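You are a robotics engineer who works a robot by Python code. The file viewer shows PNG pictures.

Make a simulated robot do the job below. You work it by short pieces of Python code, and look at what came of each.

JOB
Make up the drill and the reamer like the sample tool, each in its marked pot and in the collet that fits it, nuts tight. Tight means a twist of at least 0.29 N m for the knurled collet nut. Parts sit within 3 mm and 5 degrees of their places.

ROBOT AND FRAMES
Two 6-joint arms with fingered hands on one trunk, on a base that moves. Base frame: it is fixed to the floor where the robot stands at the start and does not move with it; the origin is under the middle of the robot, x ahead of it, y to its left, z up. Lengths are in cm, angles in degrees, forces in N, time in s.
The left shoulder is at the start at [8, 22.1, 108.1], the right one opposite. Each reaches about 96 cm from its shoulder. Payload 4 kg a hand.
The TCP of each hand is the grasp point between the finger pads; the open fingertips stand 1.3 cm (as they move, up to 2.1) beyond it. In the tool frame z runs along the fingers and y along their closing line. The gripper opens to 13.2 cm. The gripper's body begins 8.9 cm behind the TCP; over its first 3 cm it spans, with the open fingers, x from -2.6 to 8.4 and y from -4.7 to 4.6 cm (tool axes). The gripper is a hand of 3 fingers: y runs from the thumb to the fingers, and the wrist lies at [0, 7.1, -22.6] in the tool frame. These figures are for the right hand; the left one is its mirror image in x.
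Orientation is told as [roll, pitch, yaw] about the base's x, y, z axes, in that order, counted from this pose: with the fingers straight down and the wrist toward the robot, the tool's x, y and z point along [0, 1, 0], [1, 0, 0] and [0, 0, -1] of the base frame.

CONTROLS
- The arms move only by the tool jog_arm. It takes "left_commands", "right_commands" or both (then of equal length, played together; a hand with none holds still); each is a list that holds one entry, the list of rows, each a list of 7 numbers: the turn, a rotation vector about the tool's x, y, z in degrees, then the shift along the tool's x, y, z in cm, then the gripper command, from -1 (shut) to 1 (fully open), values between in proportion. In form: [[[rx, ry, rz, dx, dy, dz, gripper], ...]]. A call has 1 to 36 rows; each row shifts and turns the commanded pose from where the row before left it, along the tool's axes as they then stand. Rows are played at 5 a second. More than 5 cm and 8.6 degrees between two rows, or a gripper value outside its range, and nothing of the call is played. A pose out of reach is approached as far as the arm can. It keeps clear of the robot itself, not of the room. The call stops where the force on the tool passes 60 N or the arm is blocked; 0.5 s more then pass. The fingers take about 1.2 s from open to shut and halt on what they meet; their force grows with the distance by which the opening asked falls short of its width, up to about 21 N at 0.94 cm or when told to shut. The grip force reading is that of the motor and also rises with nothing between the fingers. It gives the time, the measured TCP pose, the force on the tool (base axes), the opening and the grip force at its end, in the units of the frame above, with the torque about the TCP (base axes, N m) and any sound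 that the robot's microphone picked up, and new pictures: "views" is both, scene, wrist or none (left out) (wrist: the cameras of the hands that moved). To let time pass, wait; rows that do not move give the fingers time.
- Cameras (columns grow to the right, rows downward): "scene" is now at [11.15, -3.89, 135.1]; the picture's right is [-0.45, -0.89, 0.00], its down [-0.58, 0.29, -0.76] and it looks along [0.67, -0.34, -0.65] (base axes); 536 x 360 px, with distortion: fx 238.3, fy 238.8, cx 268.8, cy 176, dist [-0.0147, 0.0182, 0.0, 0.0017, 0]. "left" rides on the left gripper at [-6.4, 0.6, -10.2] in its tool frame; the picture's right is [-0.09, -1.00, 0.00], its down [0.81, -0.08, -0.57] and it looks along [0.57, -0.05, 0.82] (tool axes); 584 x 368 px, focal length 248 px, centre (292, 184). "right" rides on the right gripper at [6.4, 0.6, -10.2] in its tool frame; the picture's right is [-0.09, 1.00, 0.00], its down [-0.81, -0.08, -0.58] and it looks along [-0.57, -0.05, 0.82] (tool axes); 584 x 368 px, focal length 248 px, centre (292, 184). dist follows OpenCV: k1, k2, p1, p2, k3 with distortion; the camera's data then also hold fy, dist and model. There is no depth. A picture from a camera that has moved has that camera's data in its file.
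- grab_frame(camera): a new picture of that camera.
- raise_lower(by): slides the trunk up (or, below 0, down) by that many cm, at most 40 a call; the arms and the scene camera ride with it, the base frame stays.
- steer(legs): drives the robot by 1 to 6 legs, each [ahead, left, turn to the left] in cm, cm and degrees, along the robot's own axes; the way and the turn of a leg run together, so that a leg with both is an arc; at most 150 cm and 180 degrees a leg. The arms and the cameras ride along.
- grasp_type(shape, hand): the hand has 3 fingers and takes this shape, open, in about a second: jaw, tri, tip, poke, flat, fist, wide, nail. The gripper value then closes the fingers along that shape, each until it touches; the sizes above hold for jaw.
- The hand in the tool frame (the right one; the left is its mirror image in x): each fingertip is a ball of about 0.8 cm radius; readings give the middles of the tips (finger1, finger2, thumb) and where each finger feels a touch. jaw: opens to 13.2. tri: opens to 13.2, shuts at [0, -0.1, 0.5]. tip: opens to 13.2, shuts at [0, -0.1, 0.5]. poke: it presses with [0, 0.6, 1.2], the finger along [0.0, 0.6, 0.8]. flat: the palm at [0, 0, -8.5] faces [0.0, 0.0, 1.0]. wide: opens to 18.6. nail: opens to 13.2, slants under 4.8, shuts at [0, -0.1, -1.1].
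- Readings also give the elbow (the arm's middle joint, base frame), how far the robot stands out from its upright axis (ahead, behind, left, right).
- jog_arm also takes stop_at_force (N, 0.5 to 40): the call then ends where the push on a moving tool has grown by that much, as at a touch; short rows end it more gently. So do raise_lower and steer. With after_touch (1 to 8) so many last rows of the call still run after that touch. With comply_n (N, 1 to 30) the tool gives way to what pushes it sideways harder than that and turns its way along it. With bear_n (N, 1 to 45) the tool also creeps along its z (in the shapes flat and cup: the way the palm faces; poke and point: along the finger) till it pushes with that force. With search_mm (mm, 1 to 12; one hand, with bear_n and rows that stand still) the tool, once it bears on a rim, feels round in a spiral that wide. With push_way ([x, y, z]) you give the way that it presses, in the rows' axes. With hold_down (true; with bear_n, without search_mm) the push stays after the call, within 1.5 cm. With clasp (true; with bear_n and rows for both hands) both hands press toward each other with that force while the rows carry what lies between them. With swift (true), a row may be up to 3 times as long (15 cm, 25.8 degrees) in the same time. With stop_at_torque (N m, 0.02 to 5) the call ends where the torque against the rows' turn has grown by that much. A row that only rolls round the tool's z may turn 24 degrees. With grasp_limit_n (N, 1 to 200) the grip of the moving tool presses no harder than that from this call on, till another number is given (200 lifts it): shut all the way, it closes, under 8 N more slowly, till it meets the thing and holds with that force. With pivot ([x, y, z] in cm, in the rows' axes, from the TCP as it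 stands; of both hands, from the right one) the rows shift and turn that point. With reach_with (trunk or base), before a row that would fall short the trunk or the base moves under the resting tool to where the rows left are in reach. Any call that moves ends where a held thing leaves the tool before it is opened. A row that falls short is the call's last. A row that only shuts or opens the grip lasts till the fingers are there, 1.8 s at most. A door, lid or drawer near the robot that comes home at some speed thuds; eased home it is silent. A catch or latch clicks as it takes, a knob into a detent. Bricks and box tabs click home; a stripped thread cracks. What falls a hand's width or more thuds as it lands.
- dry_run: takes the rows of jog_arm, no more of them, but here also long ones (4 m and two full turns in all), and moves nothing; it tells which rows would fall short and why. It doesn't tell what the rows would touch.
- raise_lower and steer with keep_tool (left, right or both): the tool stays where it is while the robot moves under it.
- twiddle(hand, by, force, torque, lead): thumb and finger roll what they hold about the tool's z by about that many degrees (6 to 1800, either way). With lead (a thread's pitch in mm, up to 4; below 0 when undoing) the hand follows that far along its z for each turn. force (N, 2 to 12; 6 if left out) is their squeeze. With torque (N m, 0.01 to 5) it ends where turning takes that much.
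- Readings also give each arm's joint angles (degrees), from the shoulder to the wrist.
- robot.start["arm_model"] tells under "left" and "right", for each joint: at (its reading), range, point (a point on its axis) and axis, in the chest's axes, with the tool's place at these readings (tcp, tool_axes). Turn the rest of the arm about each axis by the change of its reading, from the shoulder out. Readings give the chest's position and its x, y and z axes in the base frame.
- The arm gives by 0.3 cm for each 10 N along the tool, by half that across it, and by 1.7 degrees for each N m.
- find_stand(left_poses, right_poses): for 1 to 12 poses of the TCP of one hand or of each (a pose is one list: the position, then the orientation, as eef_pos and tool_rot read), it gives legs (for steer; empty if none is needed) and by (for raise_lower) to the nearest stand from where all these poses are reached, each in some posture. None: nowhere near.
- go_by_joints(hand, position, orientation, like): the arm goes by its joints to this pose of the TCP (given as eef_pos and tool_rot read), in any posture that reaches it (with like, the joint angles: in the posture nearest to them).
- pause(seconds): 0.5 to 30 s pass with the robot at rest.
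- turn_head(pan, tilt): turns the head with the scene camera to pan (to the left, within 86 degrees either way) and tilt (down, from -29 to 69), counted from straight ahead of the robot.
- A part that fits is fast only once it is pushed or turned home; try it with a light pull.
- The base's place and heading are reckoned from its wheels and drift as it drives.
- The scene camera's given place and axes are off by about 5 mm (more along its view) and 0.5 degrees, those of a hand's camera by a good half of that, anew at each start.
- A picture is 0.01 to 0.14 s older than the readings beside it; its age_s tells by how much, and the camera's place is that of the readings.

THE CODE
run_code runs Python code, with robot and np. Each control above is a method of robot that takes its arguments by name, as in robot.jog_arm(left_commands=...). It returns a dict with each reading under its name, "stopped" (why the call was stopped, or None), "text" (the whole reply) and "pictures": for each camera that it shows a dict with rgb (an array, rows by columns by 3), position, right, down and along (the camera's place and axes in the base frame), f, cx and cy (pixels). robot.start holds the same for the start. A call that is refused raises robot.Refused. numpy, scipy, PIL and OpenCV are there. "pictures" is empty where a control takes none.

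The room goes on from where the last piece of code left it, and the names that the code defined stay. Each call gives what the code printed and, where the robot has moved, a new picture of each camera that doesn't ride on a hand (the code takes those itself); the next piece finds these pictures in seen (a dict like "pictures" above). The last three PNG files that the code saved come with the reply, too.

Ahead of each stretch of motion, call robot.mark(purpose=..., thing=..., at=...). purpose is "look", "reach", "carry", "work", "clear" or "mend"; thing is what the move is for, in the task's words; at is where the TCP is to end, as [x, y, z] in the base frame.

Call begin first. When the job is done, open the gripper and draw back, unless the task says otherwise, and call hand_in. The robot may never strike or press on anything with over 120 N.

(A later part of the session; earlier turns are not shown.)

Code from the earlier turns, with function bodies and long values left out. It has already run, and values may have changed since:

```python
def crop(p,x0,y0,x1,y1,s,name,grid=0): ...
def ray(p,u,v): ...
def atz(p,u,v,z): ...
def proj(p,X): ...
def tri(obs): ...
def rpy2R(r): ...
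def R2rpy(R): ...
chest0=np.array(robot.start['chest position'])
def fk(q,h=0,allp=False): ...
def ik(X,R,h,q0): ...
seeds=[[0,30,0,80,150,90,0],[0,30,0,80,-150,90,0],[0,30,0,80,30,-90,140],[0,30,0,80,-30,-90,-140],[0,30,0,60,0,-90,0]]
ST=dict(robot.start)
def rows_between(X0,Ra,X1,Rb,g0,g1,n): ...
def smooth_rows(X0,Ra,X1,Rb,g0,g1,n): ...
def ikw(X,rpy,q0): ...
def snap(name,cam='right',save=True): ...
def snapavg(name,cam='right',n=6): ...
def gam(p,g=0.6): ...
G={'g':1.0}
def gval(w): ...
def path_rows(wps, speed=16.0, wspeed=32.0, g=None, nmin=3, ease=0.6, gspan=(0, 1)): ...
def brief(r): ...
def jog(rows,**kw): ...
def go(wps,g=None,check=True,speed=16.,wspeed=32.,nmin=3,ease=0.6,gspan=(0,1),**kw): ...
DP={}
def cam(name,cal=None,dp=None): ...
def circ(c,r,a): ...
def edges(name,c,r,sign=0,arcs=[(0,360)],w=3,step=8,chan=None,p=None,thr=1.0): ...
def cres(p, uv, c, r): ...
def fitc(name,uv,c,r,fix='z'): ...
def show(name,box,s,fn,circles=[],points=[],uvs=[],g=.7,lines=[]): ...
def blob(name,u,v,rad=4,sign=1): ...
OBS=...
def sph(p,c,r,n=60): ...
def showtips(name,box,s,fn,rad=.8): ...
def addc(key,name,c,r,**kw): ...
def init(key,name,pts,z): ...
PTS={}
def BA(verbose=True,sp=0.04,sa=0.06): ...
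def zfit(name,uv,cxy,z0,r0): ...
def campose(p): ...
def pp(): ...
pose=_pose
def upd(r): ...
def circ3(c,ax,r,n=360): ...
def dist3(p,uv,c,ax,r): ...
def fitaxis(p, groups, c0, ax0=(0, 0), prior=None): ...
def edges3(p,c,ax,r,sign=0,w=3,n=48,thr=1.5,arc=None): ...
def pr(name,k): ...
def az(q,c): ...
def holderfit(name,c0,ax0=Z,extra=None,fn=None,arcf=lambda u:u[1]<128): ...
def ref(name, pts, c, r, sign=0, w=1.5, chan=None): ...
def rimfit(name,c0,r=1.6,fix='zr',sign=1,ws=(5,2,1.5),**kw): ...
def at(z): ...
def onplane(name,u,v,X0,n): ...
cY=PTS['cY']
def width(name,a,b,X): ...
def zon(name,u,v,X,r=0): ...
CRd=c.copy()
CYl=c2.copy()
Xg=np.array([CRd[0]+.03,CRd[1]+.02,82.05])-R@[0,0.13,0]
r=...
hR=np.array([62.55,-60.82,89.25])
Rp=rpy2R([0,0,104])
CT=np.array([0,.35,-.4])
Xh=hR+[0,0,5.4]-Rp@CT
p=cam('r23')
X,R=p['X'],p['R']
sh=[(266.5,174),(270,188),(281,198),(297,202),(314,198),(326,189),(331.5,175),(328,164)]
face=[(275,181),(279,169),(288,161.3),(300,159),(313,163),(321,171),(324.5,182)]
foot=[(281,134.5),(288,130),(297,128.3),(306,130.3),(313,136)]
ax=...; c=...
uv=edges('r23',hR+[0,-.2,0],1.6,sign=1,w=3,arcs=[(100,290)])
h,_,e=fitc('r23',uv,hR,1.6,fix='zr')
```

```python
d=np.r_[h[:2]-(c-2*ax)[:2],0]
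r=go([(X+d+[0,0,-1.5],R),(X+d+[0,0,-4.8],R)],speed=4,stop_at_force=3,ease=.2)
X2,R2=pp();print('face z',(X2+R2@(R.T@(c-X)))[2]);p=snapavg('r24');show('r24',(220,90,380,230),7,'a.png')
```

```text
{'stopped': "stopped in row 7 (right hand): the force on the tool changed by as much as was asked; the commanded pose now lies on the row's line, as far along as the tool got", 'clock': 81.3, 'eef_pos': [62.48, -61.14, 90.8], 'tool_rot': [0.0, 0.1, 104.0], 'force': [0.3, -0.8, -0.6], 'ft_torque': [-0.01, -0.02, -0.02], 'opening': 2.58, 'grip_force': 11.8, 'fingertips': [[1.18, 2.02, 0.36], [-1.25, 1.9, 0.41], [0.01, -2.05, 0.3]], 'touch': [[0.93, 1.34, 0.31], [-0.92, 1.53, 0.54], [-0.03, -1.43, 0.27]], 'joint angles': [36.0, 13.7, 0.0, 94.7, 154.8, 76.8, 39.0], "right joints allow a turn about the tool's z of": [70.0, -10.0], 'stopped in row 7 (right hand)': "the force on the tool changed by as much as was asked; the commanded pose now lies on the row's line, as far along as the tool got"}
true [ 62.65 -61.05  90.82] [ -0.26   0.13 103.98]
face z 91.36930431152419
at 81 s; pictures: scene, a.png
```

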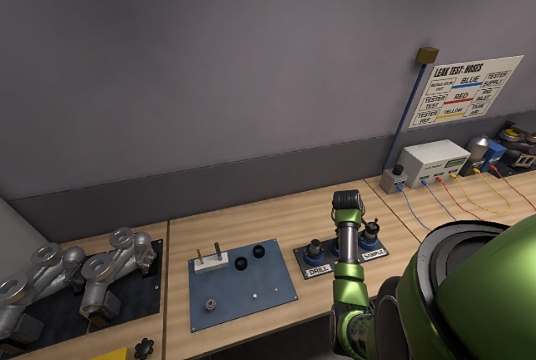

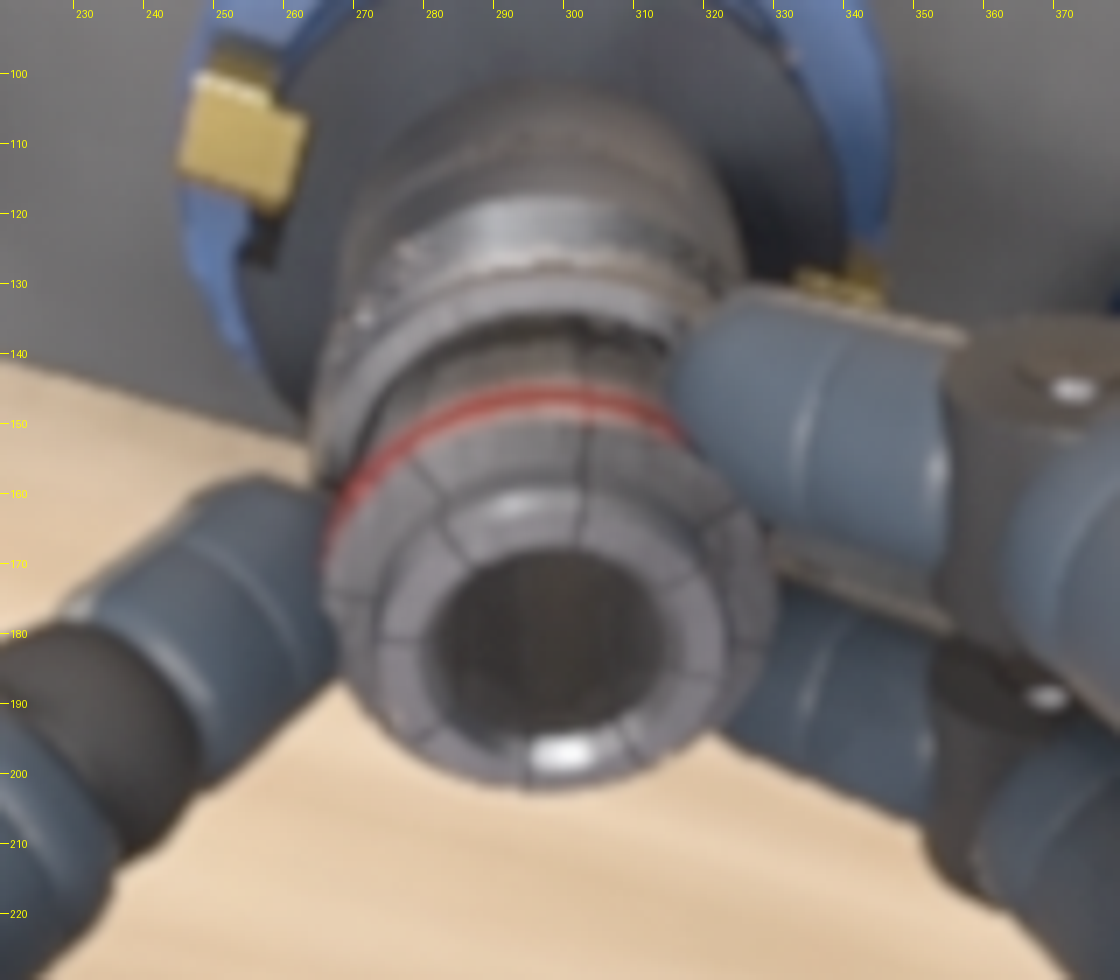

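```python
X,R=pose()
robot.mark(purpose='clear',thing='red collet in the reamer holder',at=(X+[0,0,4]).tolist())
jog([[0,0,0,0,0,0,gval(5.2)]])
p=snapavg('r25');show('r25',(220,90,380,230),7,'a.png',circles=[([h[0],h[1],90.3],.88),([h[0],h[1],90.3-.56],1.65)])
```

```text
{'stopped': None, 'clock': 82.7, 'eef_pos': [62.46, -61.13, 90.83], 'tool_rot': [0.0, 0.2, 104.0], 'force': [0.4, 0.1, -0.2], 'mean force': [0.06, -0.03, -0.14], 'ft_torque': [0.0, 0.0, 0.01], 'opening': 5.13, 'grip_force': 0.0, 'fingertips': [[1.19, 3.42, 0.58], [-1.18, 3.43, 0.46], [0.02, -3.56, 0.39]], 'joint angles': [35.9, 13.6, 0.0, 94.8, 154.7, 76.8, 39.1], "right joints allow a turn about the tool's z of": [70.0, -10.0]}
at 83 s; pictures: scene, a.png
```

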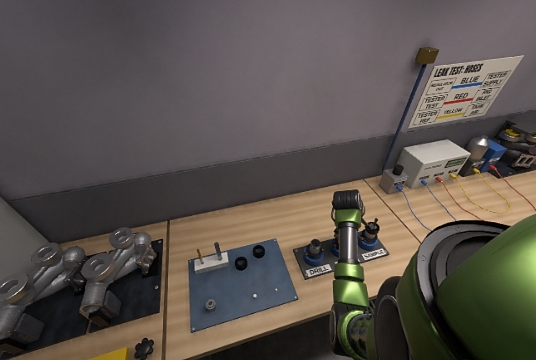

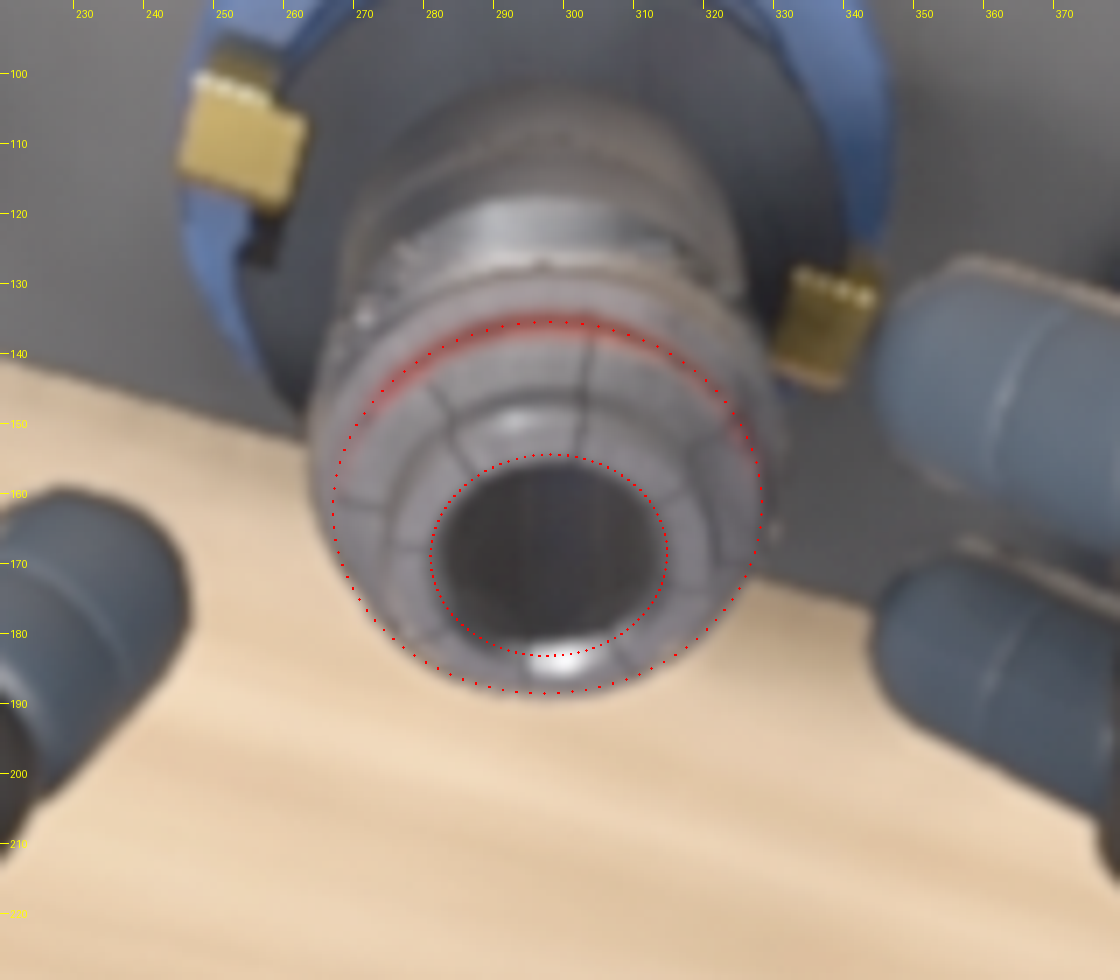

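```python
X,R=pose();Rc=rpy2R([0,0,122]);cY=(CYl+PTS['cY'])/2
robot.mark(purpose='reach',thing='yellow collet for the drill',at=[cY[0],cY[1],82.2])
go([(X+[0,0,2.5],R),(X+[.5,8,4.2],rpy2R([0,0,107])),([64.5,-12,91],Rc),([cY[0],cY[1],86.5],Rc)],speed=22,g=gval(6))
pp();p=snapavg('r26')
c2,rr2,e,uv2=rimfit('r26',cY,.61,ws=(6,2.5,1.5));print(c2,e)
show('r26',(200,80,400,220),5,'a.png',circles=[(c2-[0,0,.56],1.65)],uvs=uv2)
```

```text
{'stopped': None, 'clock': 87.4, 'eef_pos': [64.57, -6.13, 86.54], 'tool_rot': [0.2, -0.6, 121.9], 'force': [-0.6, 0.5, 0.1], 'ft_torque': [-0.01, -0.04, 0.0], 'opening': 5.83, 'grip_force': 0.1, 'fingertips': [[1.22, 3.72, 0.55], [-1.24, 3.7, 0.5], [-0.01, -3.77, 0.43]], 'joint angles': [-35.2, 12.7, 0.0, 88.8, 139.7, 101.1, 85.2], "right joints allow a turn about the tool's z of": [20.0, -60.0]}
true [64.64 -6.08 86.46] [  0.17  -0.5  121.88]
[64.64 -5.97 82.56] 0.39838872931823993
at 87 s; pictures: scene, a.png
```

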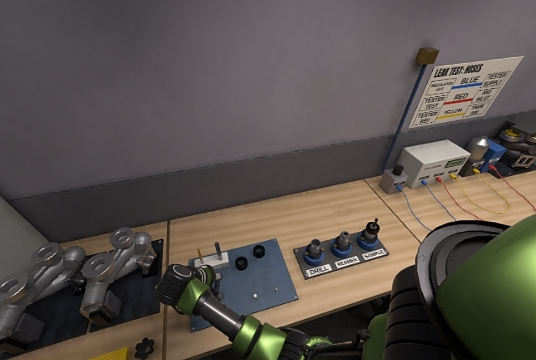

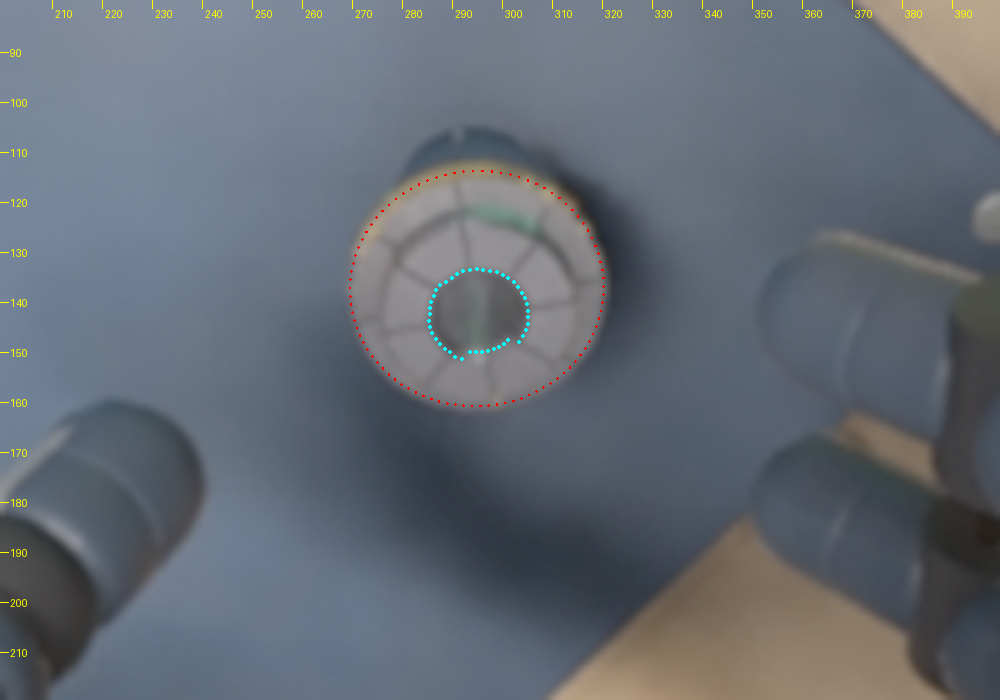

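```python
R=rpy2R([0,0,122]);Xg=np.array([c2[0],c2[1],82.2])-R@[0,0.2,0]
r=go([(Xg,R)],g=gval(4.8),speed=8,stop_at_force=4)
assert not r['stopped']
r=jog([[0,0,0,0,0,0,-1]],grasp_limit_n=12)
assert 2<r['right_opening']<3.4
X,R=pose();hD=np.array([64.85,-48.5,89.25]);Rp=rpy2R([0,0,108]);CT=np.array([-.05,.18,-.5])
Xh=hD+[0,0,5.4]-Rp@CT
robot.mark(purpose='carry',thing='yellow collet into the drill holder',at=(Xh-[0,0,3.6]).tolist())
go([(X+[0,-.3,3.5],R),(X+[0,-14,10.5],rpy2R([0,0,119])),([64.8,-41,95.3],rpy2R([0,0,110])),(Xh,Rp)],speed=20)
pp();p=snapavg('r27');show('r27',(220,70,380,220),7,'a.png',circles=[(hD,1.6)])
```

```text
{'stopped': None, 'clock': 89.8, 'eef_pos': [64.77, -6.11, 82.2], 'tool_rot': [0.1, -0.1, 121.9], 'force': [-0.1, 0.1, -1.2], 'ft_torque': [0.03, 0.02, 0.01], 'opening': 4.9, 'grip_force': 0.1, 'fingertips': [[1.2, 3.22, 0.5], [-1.13, 3.2, 0.43], [0.04, -3.26, 0.43]], 'joint angles': [-35.3, 12.5, 0.0, 81.8, 139.9, 95.5, 89.9], "right joints allow a turn about the tool's z of": [30.0, -60.0]}
{'stopped': None, 'clock': 91.4, 'eef_pos': [64.85, -6.17, 82.21], 'tool_rot': [0.1, -0.1, 121.8], 'force': [-0.1, -0.2, 0.4], 'mean force': [-0.1, 0.29, 0.15], 'ft_torque': [0.0, -0.03, -0.01], 'opening': 2.55, 'grip_force': 8.1, 'fingertips': [[1.21, 2.07, 0.47], [-1.2, 1.93, 0.53], [-0.05, -2.09, 0.22]], 'touch': [[0.7, 1.58, 0.44], [-0.95, 1.5, 0.35], [-0.04, -1.34, 0.29]], 'joint angles': [-35.2, 12.5, 0.0, 81.7, 139.9, 95.4, 89.9], "right joints allow a turn about the tool's z of": [30.0, -60.0]}
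{'stopped': None, 'clock': 95.5, 'eef_pos': [64.72, -48.33, 94.51], 'tool_rot': [-0.2, 0.3, 108.1], 'force': [-0.2, 0.0, -2.1], 'ft_torque': [0.03, 0.03, 0.05], 'opening': 2.42, 'grip_force': 12.4, 'fingertips': [[1.12, 2.01, 0.46], [-1.2, 1.93, 0.53], [-0.01, -1.88, 0.49]], 'touch': [[0.78, 1.63, 0.42], [-0.95, 1.53, 0.29], [-0.08, -1.25, 0.3]], 'joint angles': [20.5, 8.7, 0.0, 107.6, 149.7, 88.5, 44.8], "right joints allow a turn about the tool's z of": [50.0, -20.0]}
true [ 64.82 -48.37  94.34] [ -0.39   0.36 108.14]
at 95 s; pictures: scene, a.png
```

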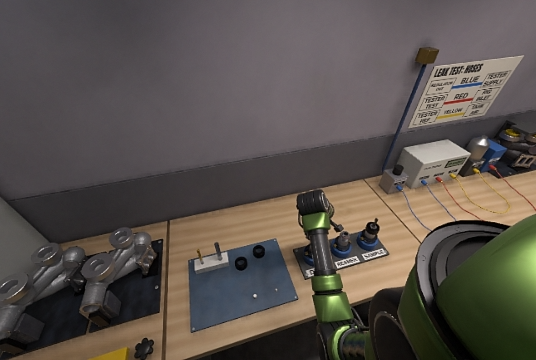

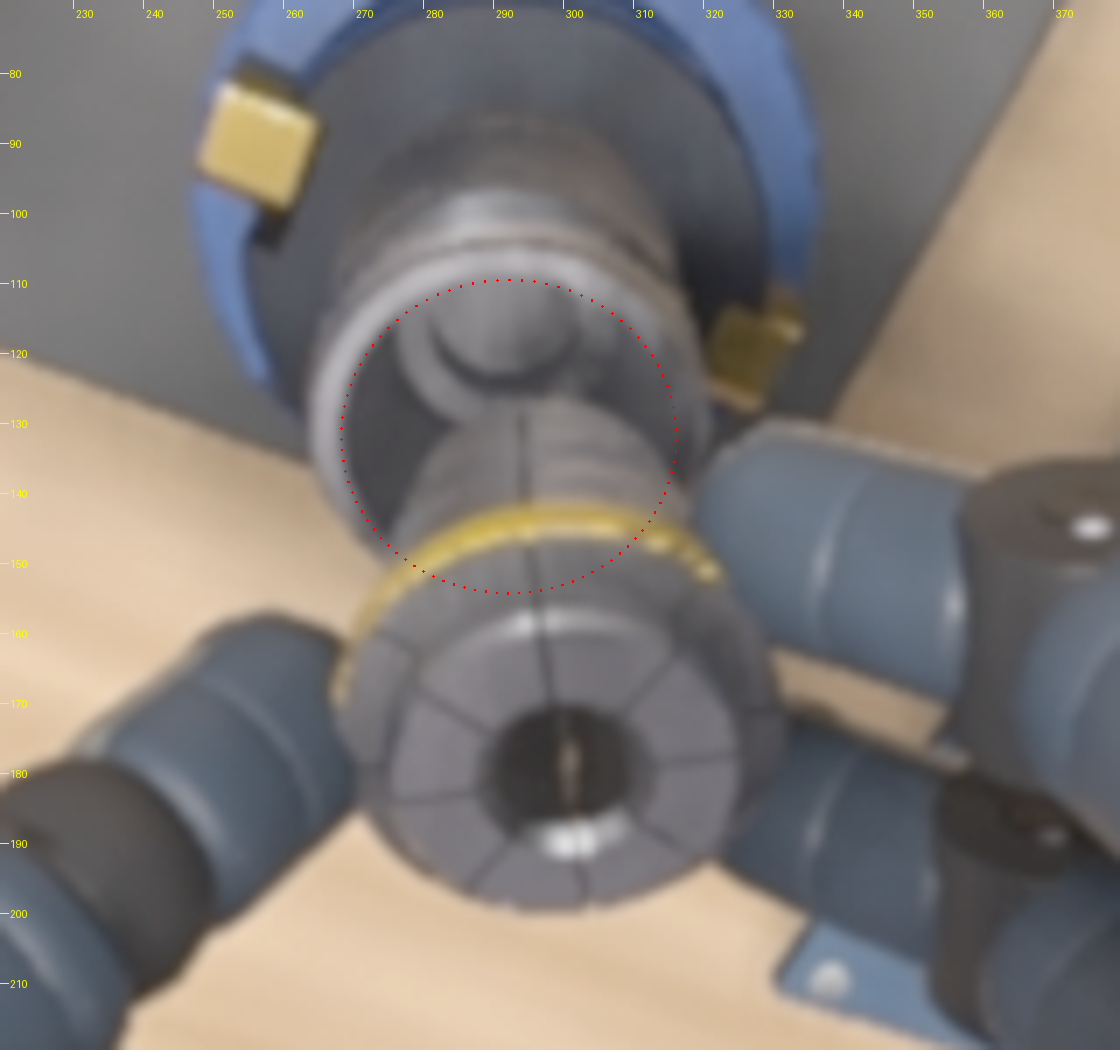

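```python
p=cam('r27');X,R=p['X'],p['R']
sh=[(267.3,170),(271,186),(282,196),(298,200),(314,196),(326,187),(332.3,173),(329,162)]
face=[(275.3,179),(279,166),(288,158.8),(300,156.3),(313,160),(321.5,168),(325.3,179)]
foot=[(281,133),(288,128),(297,126),(306,128),(313.5,134)]
c,ax,e=fitaxis(p,[(sh,.56,1.65),(face,0,1.25),(foot,4,1.15)],X+R@CT);print(c,ax.round(3).tolist(),e,'foot',c-4*ax,'tool',R.T@(c-X))
uv=edges('r27',hD,1.6,sign=1,w=3,arcs=[(100,290)]);h,_,e=fitc('r27',uv,hD,1.6,fix='zr');print('holder',h,e)
d=np.r_[h[:2]-(c-2*ax)[:2],0];print(d);assert np.linalg.norm(d)<.6
r=go([(X+d+[0,0,-1.5],R),(X+d+[0,0,-4.4],R)],speed=4,stop_at_force=4,ease=.2)
X2,R2=pp();zf=(X2+R2@(R.T@(c-X)))[2];print('face z',zf)
assert zf<91.6
robot.mark(purpose='clear',thing='yellow collet in the drill holder',at=(X2+[0,0,4]).tolist())
jog([[0,0,0,0,0,0,gval(5.2)]])
hDm=h.copy()
p=snapavg('r28');show('r28',(220,90,380,230),7,'a.png',circles=[([h[0],h[1],90.3],.61),([h[0],h[1],90.3-.56],1.65)])
show('r28',(0,0,584,368),2,'b.png')
```

```text
[ 64.73 -48.16  94.85] [-0.013, 0.012, 1.0] 0.37359324460299936 foot [ 64.78 -48.21  90.85] tool [ 0.02  0.22 -0.51]
holder [ 64.81 -48.52  89.25] 0.21818813658521016
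[ 0.05 -0.33  0.  ]
{'stopped': "stopped in row 6 (right hand): the force on the tool changed by as much as was asked; the commanded pose now lies on the row's line, as far along as the tool got", 'clock': 97.9, 'eef_pos': [64.96, -48.7, 90.79], 'tool_rot': [-0.2, 0.1, 108.1], 'force': [-0.3, -0.8, 0.2], 'ft_torque': [0.05, -0.02, -0.04], 'opening': 2.47, 'grip_force': 12.4, 'fingertips': [[1.23, 2.03, 0.46], [-1.11, 1.91, 0.49], [-0.01, -1.88, 0.49]], 'touch': [[0.86, 1.57, 0.48], [-0.95, 1.51, 0.65], [0.01, -1.32, 0.34]], 'joint angles': [20.9, 7.5, 0.0, 102.9, 149.8, 83.3, 47.3], "right joints allow a turn about the tool's z of": [50.0, -20.0], 'stopped in row 6 (right hand)': "the force on the tool changed by as much as was asked; the commanded pose now lies on the row's line, as far along as the tool got"}
true [ 64.92 -48.82  90.83] [ -0.39   0.11 108.11]
face z 91.34417038284431
{'stopped': None, 'clock': 99.3, 'eef_pos': [64.93, -48.88, 90.91], 'tool_rot': [-0.3, 0.3, 108.1], 'force': [-0.3, -0.3, 0.1], 'mean force': [0.15, -0.22, 0.14], 'ft_torque': [0.03, -0.01, 0.0], 'opening': 5.19, 'grip_force': 0.0, 'fingertips': [[1.24, 3.36, 0.5], [-1.15, 3.39, 0.44], [0.01, -3.47, 0.43]], 'joint angles': [21.0, 7.4, 0.0, 103.0, 149.8, 83.1, 47.3], "right joints allow a turn about the tool's z of": [50.0, -20.0]}
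at 99 s; pictures: scene, a.png, b.png
```

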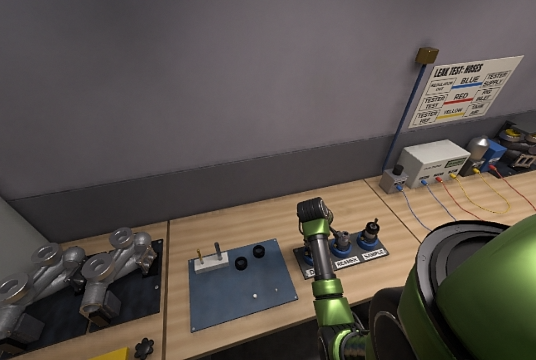

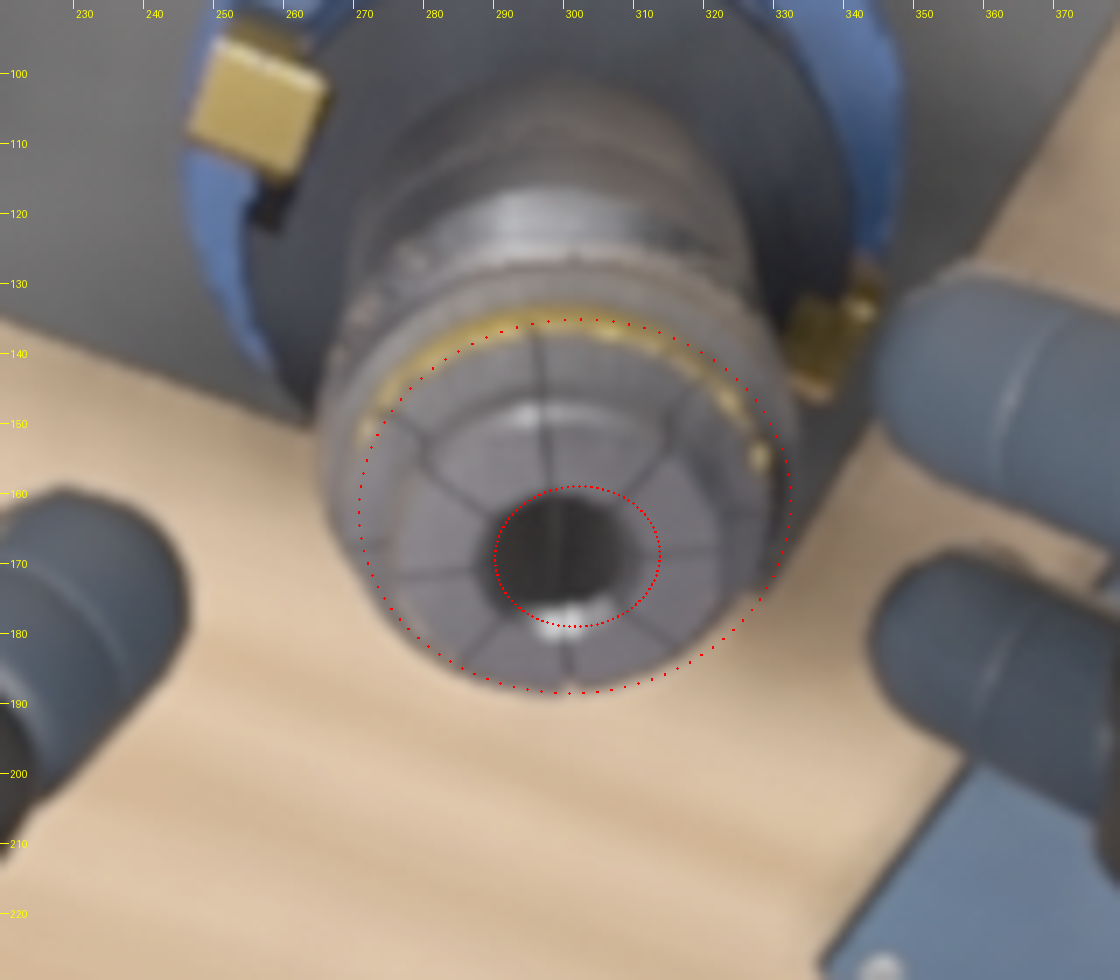

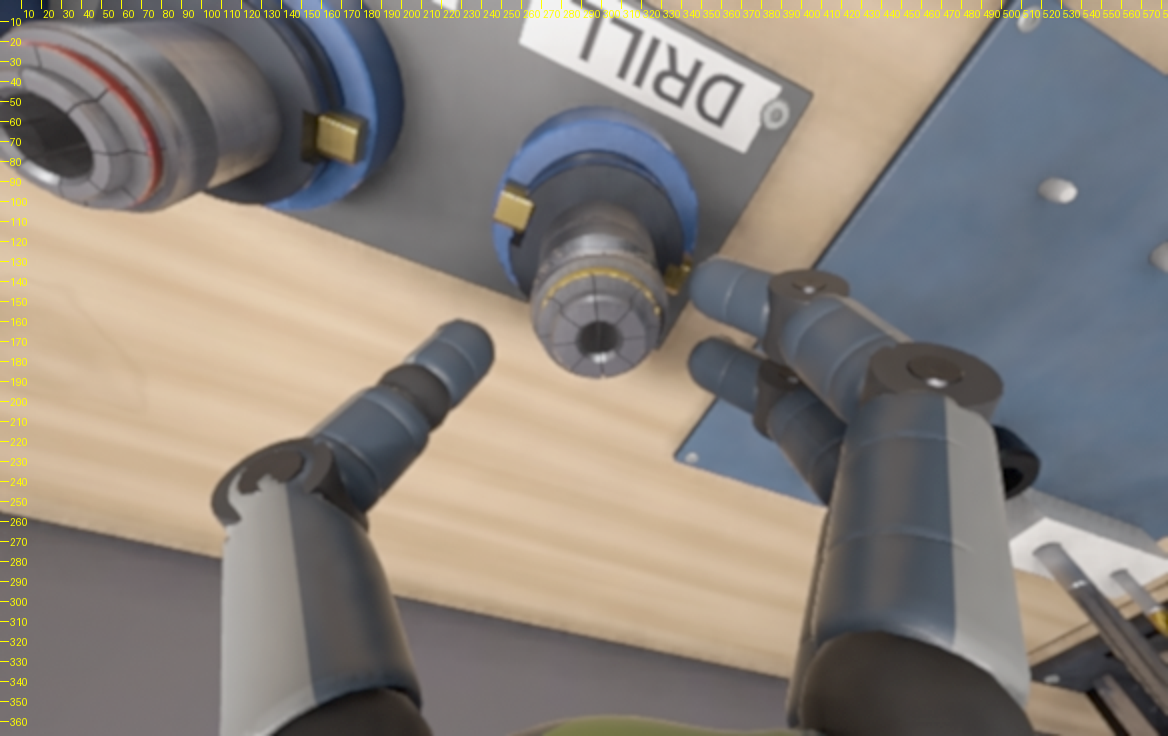

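```python
for X,y in [([79.9,-14.3,96],128),([79.9,-14.3,86.3],128),([81.1,-7.5,86],125),([81.1,-7.5,95],125),([62.6,-60.8,100],100),([64.8,-48.5,100],105),([62.6,-60.8,102],95)]:
    q,e=ikw(X,[0,0,y],seeds[0]);print(X,y,q.round(),round(e,2))
rb=(PTS['rbase']+PTS['rtop'])/2
robot.mark(purpose='reach',thing='reamer',at=[rb[0],rb[1],86.3])
r=upd(robot.grasp_type(shape='tri',hand='right'));G['g']=1.0;brief(r)
X,R=pose();Rc=rpy2R([0,0,128])
go([(X+[0,0,3],R),(X+[3,8,6],rpy2R([0,0,112])),([rb[0],rb[1],95.0],Rc)],speed=20,g=gval(4),gspan=(.2,1))
pp();p=snapavg('r29');show('r29',(0,0,584,368),2,'a.png',points=[PTS[k] for k in('rbase','rtop','dbase','dtop')])
```

```text
[79.9, -14.3, 96] 128 [-19.  30.   0.  79. 142.  93.  64.] 0.0
[79.9, -14.3, 86.3] 128 [-19.  29.   0.  65. 142.  81.  73.] 0.0
[81.1, -7.5, 86] 125 [-25.  37.   0.  49. 140.  81.  85.] 0.0
[81.1, -7.5, 95] 125 [-25.  37.   0.  65. 141.  93.  75.] 0.0
[62.6, -60.8, 100] 100 [ 35.  19.   0. 103. 153.  91.  37.] 0.0
[64.8, -48.5, 100] 105 [ 20.  13.   0. 111. 148.  98.  43.] 0.0
[62.6, -60.8, 102] 95 [ 34.  21.   0. 104. 150.  96.  40.] 0.0
{'stopped': None, 'clock': 100.2, 'eef_pos': [64.93, -48.88, 90.91], 'tool_rot': [-0.3, 0.3, 108.1], 'force': [0.0, 0.5, -0.1], 'ft_torque': [0.03, -0.03, -0.04], 'opening': 13.09, 'grip_force': 0.1, 'fingertips': [[1.2, 7.28, 0.56], [-1.26, 7.3, 0.47], [0.06, -7.32, 0.4]], 'joint angles': [21.0, 7.4, 0.0, 103.0, 149.8, 83.1, 47.3]}
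{'stopped': None, 'clock': 103.8, 'eef_pos': [79.75, -14.17, 94.99], 'tool_rot': [0.3, -0.2, 128.0], 'force': [-0.1, -0.6, 0.3], 'ft_torque': [0.06, -0.01, 0.02], 'opening': 3.92, 'grip_force': 0.0, 'fingertips': [[1.18, 2.74, 0.54], [-1.21, 2.84, 0.47], [-0.05, -2.89, 0.53]], 'joint angles': [-19.3, 29.0, 0.0, 78.7, 142.5, 92.3, 64.5], "right joints allow a turn about the tool's z of": [40.0, -40.0]}
true [ 79.76 -14.21  94.93] [  0.22  -0.13 128.05]
at 104 s; pictures: scene, a.png
```

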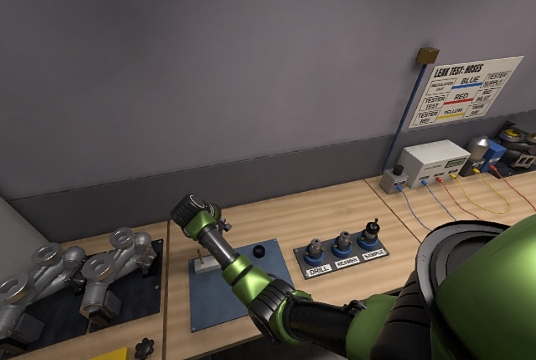

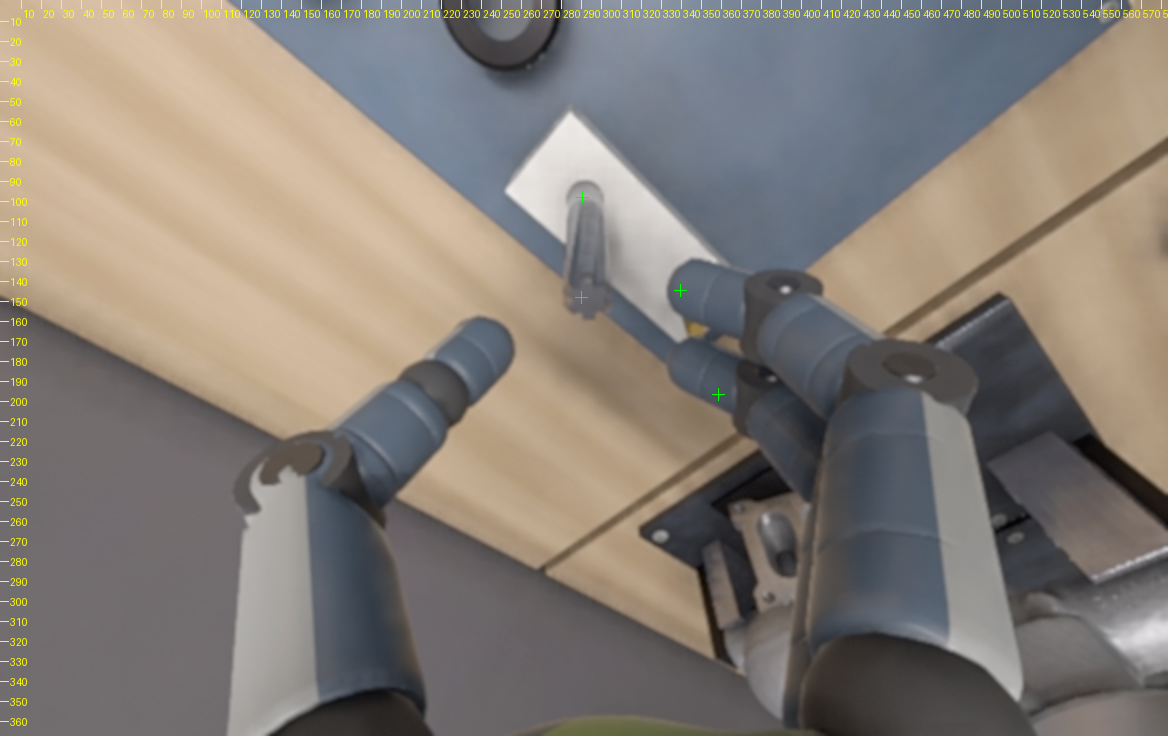

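```python
def Rside(psi,th=85):
    a,t=np.radians(psi),np.radians(th);z=np.array([np.cos(a)*np.sin(t),np.sin(a)*np.sin(t),-np.cos(t)]);x=np.array([np.cos(a)*np.cos(t),np.sin(a)*np.cos(t),np.sin(t)])
    return np.array([x,np.cross(z,x),z]).T
def fkw(q):
    c=np.array(ST['chest position']);A=np.array(ST['chest axes']).T;X,R,pts=fk(q,0,True)
    T=lambda x:A@(x-chest0)+c
    return T(X),A@R,[T(x) for x in pts]
sd=[[0,10,0,60,110,-40,0],[0,10,0,60,-70,40,170],[0,10,0,60,-70,40,-100],[0,10,0,60,110,-40,-100]]
for n,X,psi in [('ream',[79.9,-14.3,88],-8),('reamhi',[79.9,-14.3,97],-8),('drill',[81.1,-7.5,87.5],-8),('R',[62.6,-60.8,94.5],-25),('Rhi',[62.6,-60.8,101],-25),('D',[64.8,-48.5,94],-15),('Dhi',[64.8,-48.5,101],-15)]:
    out=[]
    for s_ in sd:
        q,e=ikw(X,Rside(psi,82),s_)
        if e<.05 and not any(np.abs(q-o).max()<2 for o in out): out.append(q)
    print(n,[(np.round(o).astype(int).tolist()) for o in out],[np.round(fkw(out[0])[2][i]).tolist() for i in (3,5)] if out else '')
print(ST['right_joint angles'])
for n,X,y in [('n2',[76.8,-29.5,81],-120),('n1',[75,-21,81],-120),('R',[62.6,-60.8,90.3],-160),('Rhi',[62.6,-60.8,102],-160),('D',[64.8,-48.5,90.3],-150),('Dhi',[64.8,-48.5,102],-150)]:
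    print(n,[(np.round(q).astype(int).tolist(),round(e,2)) for q,e in (ikw(X,[0,0,y],s_) for s_ in (seeds[1],seeds[2]))])
```

```text
ream [[-14, -1, 0, 75, 118, -20, -26], [-14, -1, 0, 75, -62, 20, 154]] [[26.0, -26.0, 104.0], [57.0, -18.0, 91.0]]
reamhi [[-14, -5, 0, 94, 72, -19, 22], [-14, -5, 0, 94, -108, 19, -158]] [[24.0, -27.0, 104.0], [57.0, -18.0, 100.0]]
drill [[-24, 5, 0, 67, 144, -14, -51], [-24, 5, 0, 67, -36, 14, 129]] [[29.0, -24.0, 105.0], [58.0, -11.0, 91.0]]
R [[62, -4, 0, 89, 85, -77, 2]] [[24.0, -28.0, 104.0], [39.0, -58.0, 98.0]]
Rhi [[62, -5, 0, 101, 82, -78, 13], [62, -5, 0, 101, -98, 78, -167]] [[23.0, -27.0, 104.0], [39.0, -58.0, 104.0]]
D [[51, -13, 0, 97, 85, -76, 1]] [[20.0, -23.0, 104.0], [41.0, -50.0, 97.0]]
Dhi [[51, -14, 0, 109, 82, -77, 12], [51, -14, 0, 109, -98, 77, -168]] [[20.0, -23.0, 105.0], [41.0, -50.0, 104.0]]
[-19.3, 29.0, 0.0, 78.7, 142.5, 92.3, 64.5]
n2 [([10, 21, 0, 68, -142, 76, -75], np.float64(0.0)), ([10, 21, 0, 68, 38, -76, 105], np.float64(0.0))]
n1 [([0, 16, 0, 75, -144, 72, -66], np.float64(0.0)), ([0, 16, 0, 75, 36, -72, 114], np.float64(0.0))]
R [([48, 18, 0, 88, -143, 88, -63], np.float64(0.0)), ([48, 18, 0, 88, 37, -88, 117], np.float64(0.0))]
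Rhi [([48, 23, 0, 100, -142, 103, -53], np.float64(0.0)), ([48, 23, 0, 100, 38, -103, 127], np.float64(0.0))]
D [([35, 10, 0, 99, -144, 89, -59], np.float64(0.0)), ([35, 10, 0, 99, 36, -89, 121], np.float64(0.0))]
Dhi [([35, 16, 0, 111, -143, 104, -48], np.float64(0.0)), ([35, 16, 0, 111, 37, -104, 132], np.float64(0.0))]
at 104 s; pictures: none, as the robot has not moved
```

```python
qa=np.array(ST['right_joint angles']);TH=84
Rs=Rside(15,TH);Xa=np.array([rb[0],rb[1],97.0])-2.5*np.array([np.cos(np.radians(15)),np.sin(np.radians(15)),0])
qb,e=ikw(Xa,Rs,sd[0]);print(Xa,R2rpy(Rs),qb.round(),e)
corners=np.array([[x,y,z] for x,y,z in [(1.2,2.8,1.3),(-1.2,2.8,1.3),(-2,2.8,.5),(0,-2.9,1.3),(-2.8,8,-6),(-2,-8,-6),(8.4,0,-9),(-2.8,0,-12)]])
for t in np.linspace(0,1,9):
    X,R,pts=fkw(qa+(qb-qa)*t);W=X+corners@R.T;print(round(t,2),X.round(1),'lowest',W[W[:,2].argmin()].round(1),'wrist',pts[5].round())
for X,psi in [([79.9,-14.3,88],15),([81.1,-7.5,87.5],15),([81.1,-7.5,98],15),([62.6,-60.8,94.5],-35),([62.6,-60.8,101],-35),([64.8,-48.5,94],-25),([72,-35,101],-10)]:
    q,e=ikw(X,Rside(psi,TH),qb);print(X,q.round(),round(e,2))
```

```text
[ 77.48 -15.01  97.  ] [ 84.   0. -75.] [  1.  -5.   0.  93.  86. -56.   5.] 1.0135628651413519e-12
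0.0 [ 79.5 -14.1  95.2] lowest [ 81.3 -16.4  93.9] wrist [ 75.  -9. 118.]
0.12 [ 83.6 -19.3  94.7] lowest [ 81.  -18.7  92.7] wrist [ 74. -11. 115.]
0.25 [ 86.8 -23.6  95.6] lowest [ 85.6 -21.9  93. ] wrist [ 72. -14. 112.]
0.38 [ 88.8 -26.2  97.4] lowest [ 87.7 -25.5  94.3] wrist [ 71. -17. 109.]
0.5 [ 89.6 -27.   99.3] lowest [ 80.1 -24.4  95.9] wrist [ 68. -20. 107.]
0.62 [ 89.  -25.7 100.7] lowest [ 79.7 -26.6  96.1] wrist [ 66. -22. 105.]
0.75 [ 87.  -22.9 100.9] lowest [ 78.7 -27.2  96.3] wrist [ 63. -24. 103.]
0.88 [ 83.2 -19.1  99.6] lowest [ 76.7 -26.3  96. ] wrist [ 61. -26. 101.]
1.0 [ 77.5 -15.   97. ] lowest [ 73.5 -24.4  94.8] wrist [ 58. -28.  99.]
[79.9, -14.3, 88] [  0.   3.   0.  69.  97. -56. -15.] 0.0
[81.1, -7.5, 87.5] [-10.   6.   0.  64. 103. -47. -19.] 0.0
[81.1, -7.5, 98] [-10.   1.   0.  88.  84. -45.   8.] 0.0
[62.6, -60.8, 94.5] [ 58.  -8.   0.  92.  88. -63.  -1.] 0.0
[62.6, -60.8, 101] [ 58. -10.   0. 104.  82. -63.  12.] 0.0
[64.8, -48.5, 94] [ 45. -17.   0.  99.  89. -60.  -3.] 0.0
[72, -35, 101] [ 24. -16.   0. 110.  81. -55.  12.] 0.0
at 104 s; pictures: none, as the robot has not moved
```

```python
X,R=pose();X1,R1,_=fkw(qa+(qb-qa)*.1);X0,_,_=fkw(qa)
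robot.mark(purpose='reach',thing='reamer, with the hand level',at=[rb[0],rb[1],88])
go([(X+(X1-X0)*[.6,.8,0]+[0,0,3.5],R1)],speed=12)
r=upd(robot.go_by_joints(hand='right',position=Xa.tolist(),orientation=R2rpy(Rs).tolist(),like=qb.tolist()));brief(r)
pp();p=snapavg('r30');show('r30',(0,0,584,368),2,'a.png',points=[PTS[k] for k in('rbase','rtop','dbase','dtop','blk','blk2')])
```

```text
{'stopped': None, 'clock': 104.9, 'eef_pos': [81.65, -17.79, 98.52], 'tool_rot': [-0.9, 11.4, 137.6], 'force': [-0.6, 0.0, -0.2], 'ft_torque': [-0.02, -0.01, 0.01], 'opening': 3.92, 'grip_force': 0.1, 'fingertips': [[1.18, 2.74, 0.54], [-1.21, 2.84, 0.47], [-0.05, -2.89, 0.53]], 'joint angles': [-18.6, 25.1, 0.0, 87.7, 137.0, 83.3, 54.7], "right joints allow a turn about the tool's z of": [50.0, -40.0]}
{'stopped': None, 'clock': 108.6, 'eef_pos': [77.63, -14.9, 97.03], 'tool_rot': [84.0, 0.1, -75.1], 'force': [1.6, -0.7, -0.3], 'ft_torque': [0.02, 0.01, -0.01], 'opening': 3.89, 'grip_force': 0.0, 'fingertips': [[1.18, 2.74, 0.54], [-1.21, 2.84, 0.47], [-0.05, -2.89, 0.53]], 'joint angles': [1.2, -5.3, 0.0, 93.5, 85.9, -56.3, 4.7]}
true [ 77.56 -15.19  96.9 ] [ 83.91   0.09 -75.12]
at 109 s; pictures: scene, a.png
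```

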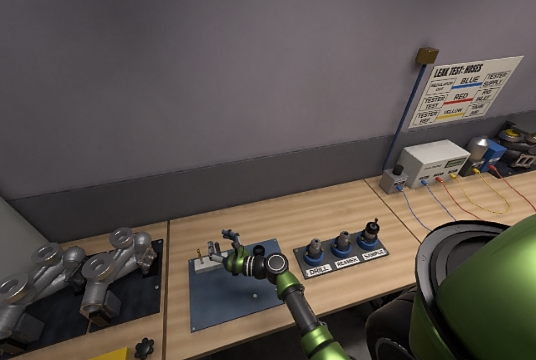

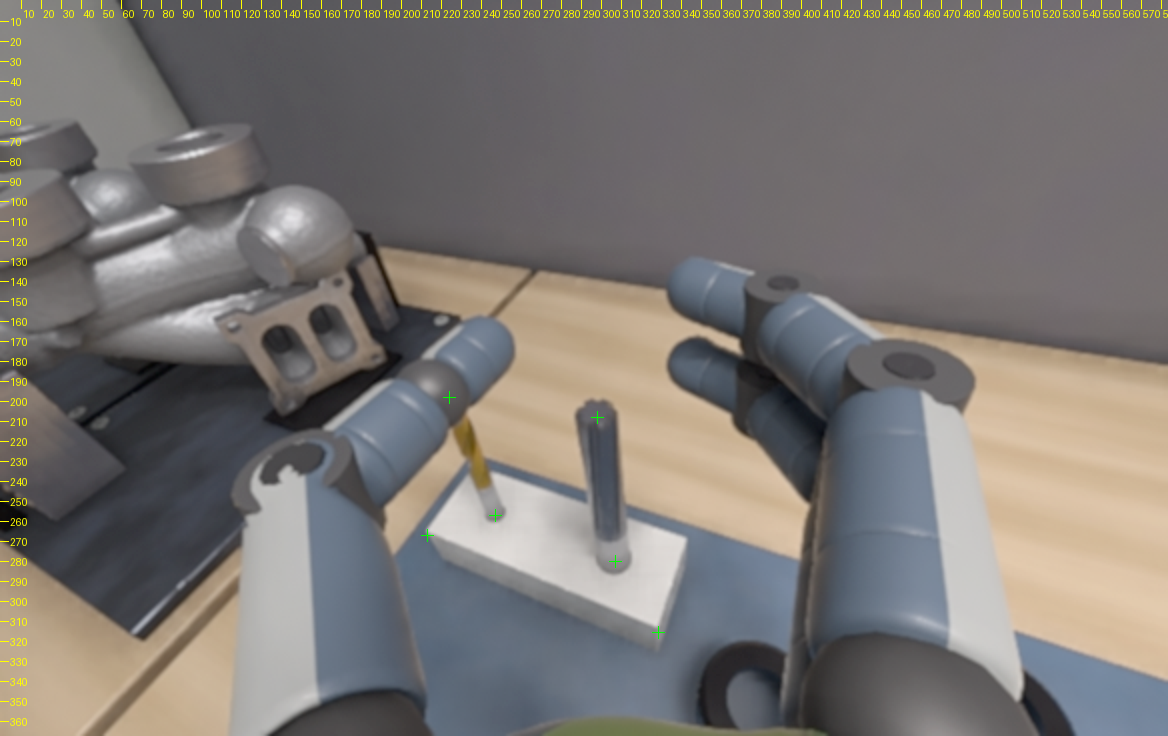

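```python
show('r30',(200,190,360,335),7,'a.png',g=.8);show('r29',(240,45,370,175),8,'b.png',g=.8)
```

```text
at 109 s; pictures: a.png, b.png
```

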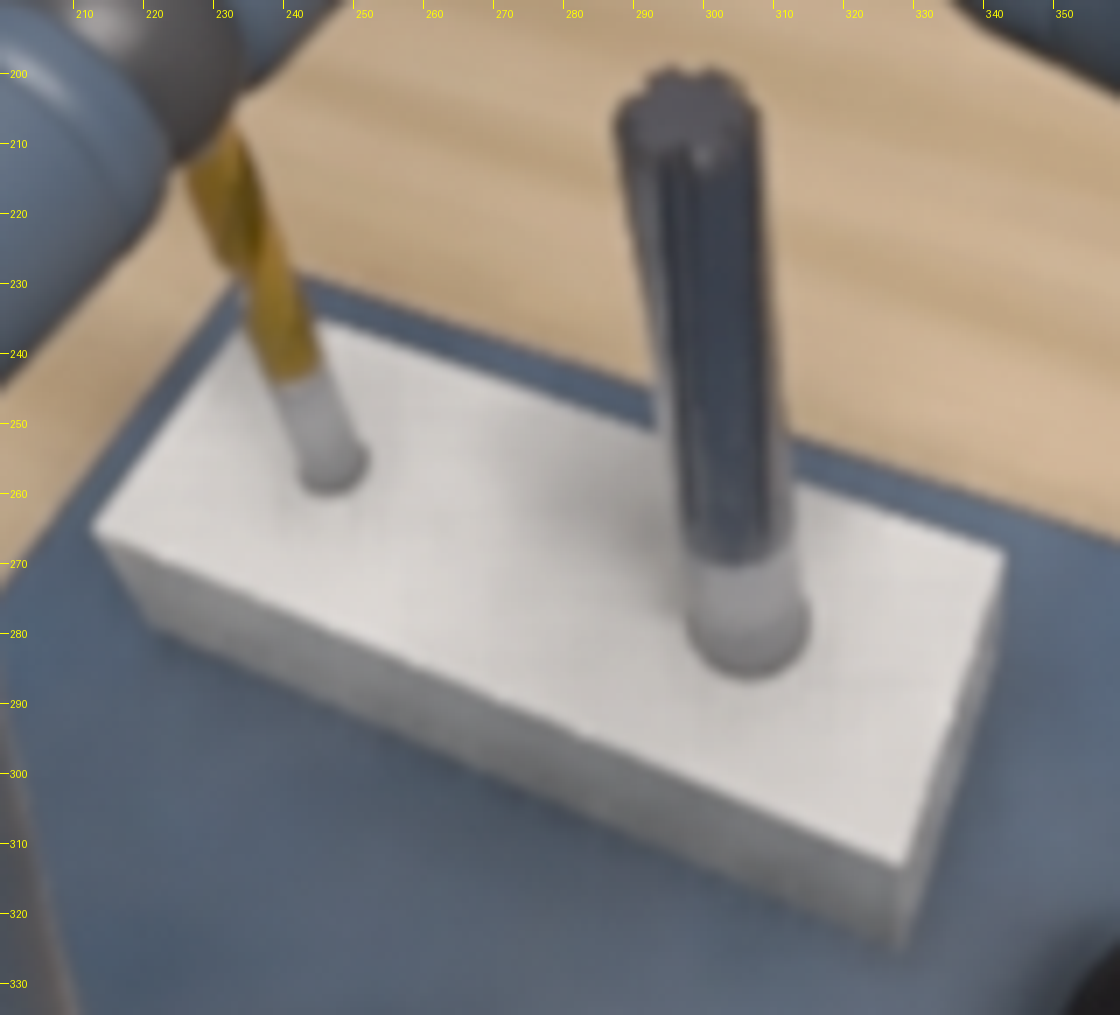

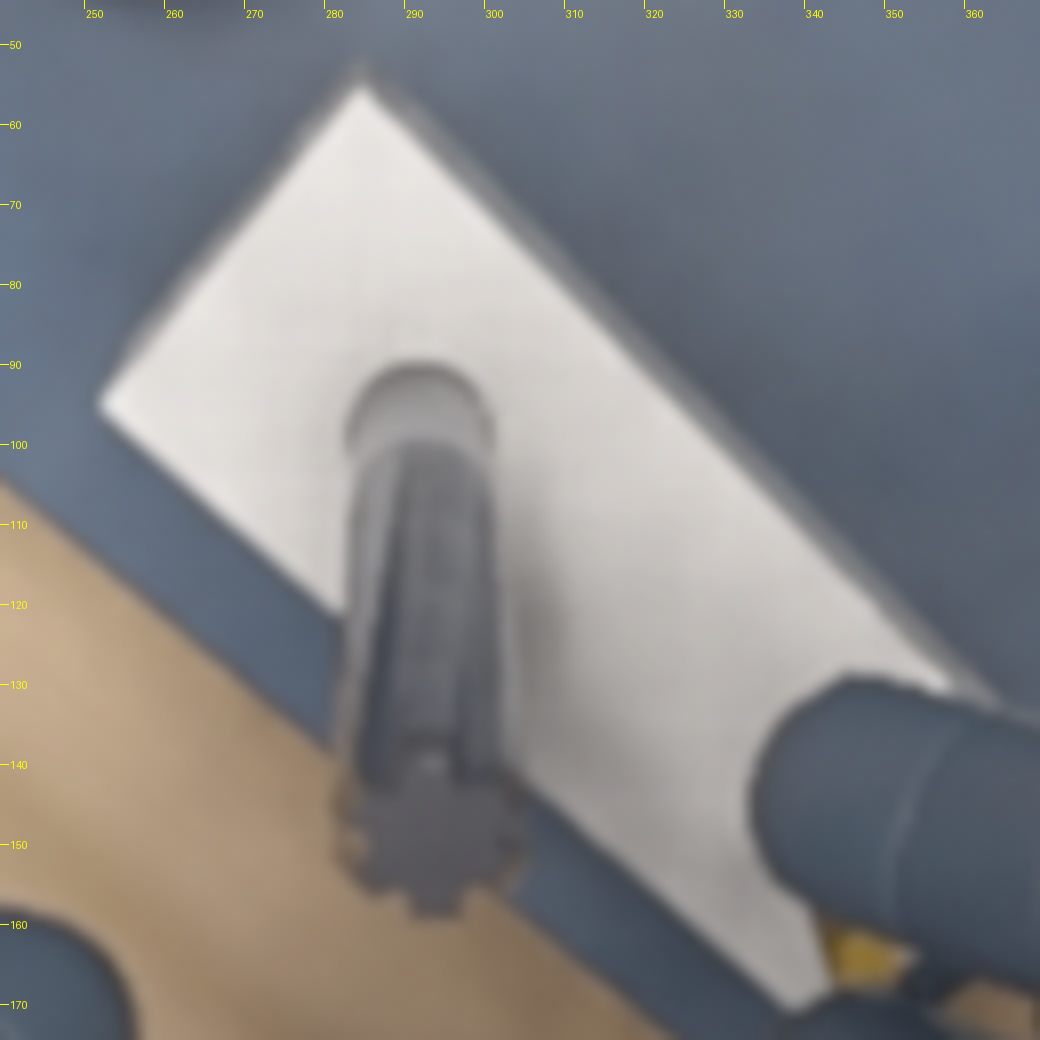

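```python
OBS['blk'].update(r29=(284.5,54.5),r30=(329,313.5),r21=(97.5,127))
OBS['blk2'].update(r30=(212.3,265),r21=(259.5,212))
OBS['blk3']={'r29':(251.3,95),'r30':(343.3,268.5),'r14':(247.3,218.7),'r16':(237,268.7),'r2':(291.3,235.5)}
OBS['rbase'].update(r29=(291.8,98.3),r30=(306.3,278.8))
OBS['dbase'].update(r30=(247.2,256))
OBS['rtop'].update(r29=(293.3,148.3),r30=(297.8,206.3))
OBS['matBR'].pop('r14');OBS['cY'].pop('r5')
SAMEZ=[['scrBL','scrFL','scrFR'],['potDin','potRin'],['matBR','matFR','matFL'],['keyDL','keyDR','keyRL','keyRR','keySL'],['h2in','h2b'],['blk','blk2','blk3','rbase','dbase'],['cY','cR']]
BA(sp=0.09,sa=0.1)
print(DP['r29'],DP['r30'])
```

```text
big keyDL r1 [-0.13  1.05]
  big keyRR r1 [1.23 0.58]
  big dbase r5 [-0.29 -1.01]
  big blk2 r6 [0.45 0.91]
cal [-0.22 -0.1  -0.49 -0.08  0.05  0.5 ] +- [0.06 0.07 0.21 0.11 0.09 0.11] scene [ 0.07  0.14  0.62 -0.15  0.02 -0.19] cost 61.3
scrBL [ 70.57 -44.34  79.15]
matBR [ 79.41 -38.75  78.81]
peg1 [ 61.3  -21.09  79.91]
peg2 [ 59.87 -28.89  79.73]
blk [ 77.06 -16.82  81.56]
matFR [ 54.69 -34.24  78.81]
scrFL [ 59.72 -42.23  79.15]
keyDL [ 65.47 -45.51  83.7 ]
keyDR [ 64.31 -51.84  83.7 ]
keyRL [ 63.2  -57.68  83.71]
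keyRR [ 62.   -64.12  83.71]
scrFR [ 53.27 -77.36  79.14]
rbase [ 79.84 -14.29  81.62]
dbase [81.17 -7.36 81.65]
keySL [ 60.96 -70.08  83.71]
matFL [61.37  1.37 78.81]
blk2 [79.42 -4.04 81.56]
rtop [ 79.89 -14.28  91.94]
dtop [81.01 -7.55 90.89]
cY [64.67 -6.15 82.84]
cR [70.93 -4.69 82.84]
blk3 [ 81.6  -17.66  81.58]
h2in [ 63.34 -28.85  88.57   1.61]
potDin [ 64.9  -48.65  82.43   2.43]
potRin [ 62.63 -60.98  82.43   2.45]
h2b [ 69.87 -34.53  88.56   1.61]
Scol [ 60.34 -73.2   90.39   1.23]
hR [ 62.62 -60.93  89.21   1.62]
[ 0.02 -0.   -0.02  0.03 -0.01  0.01] [-0.01  0.02 -0.01 -0.01  0.02  0.02]
at 109 s; pictures: none, as the robot has not moved
```

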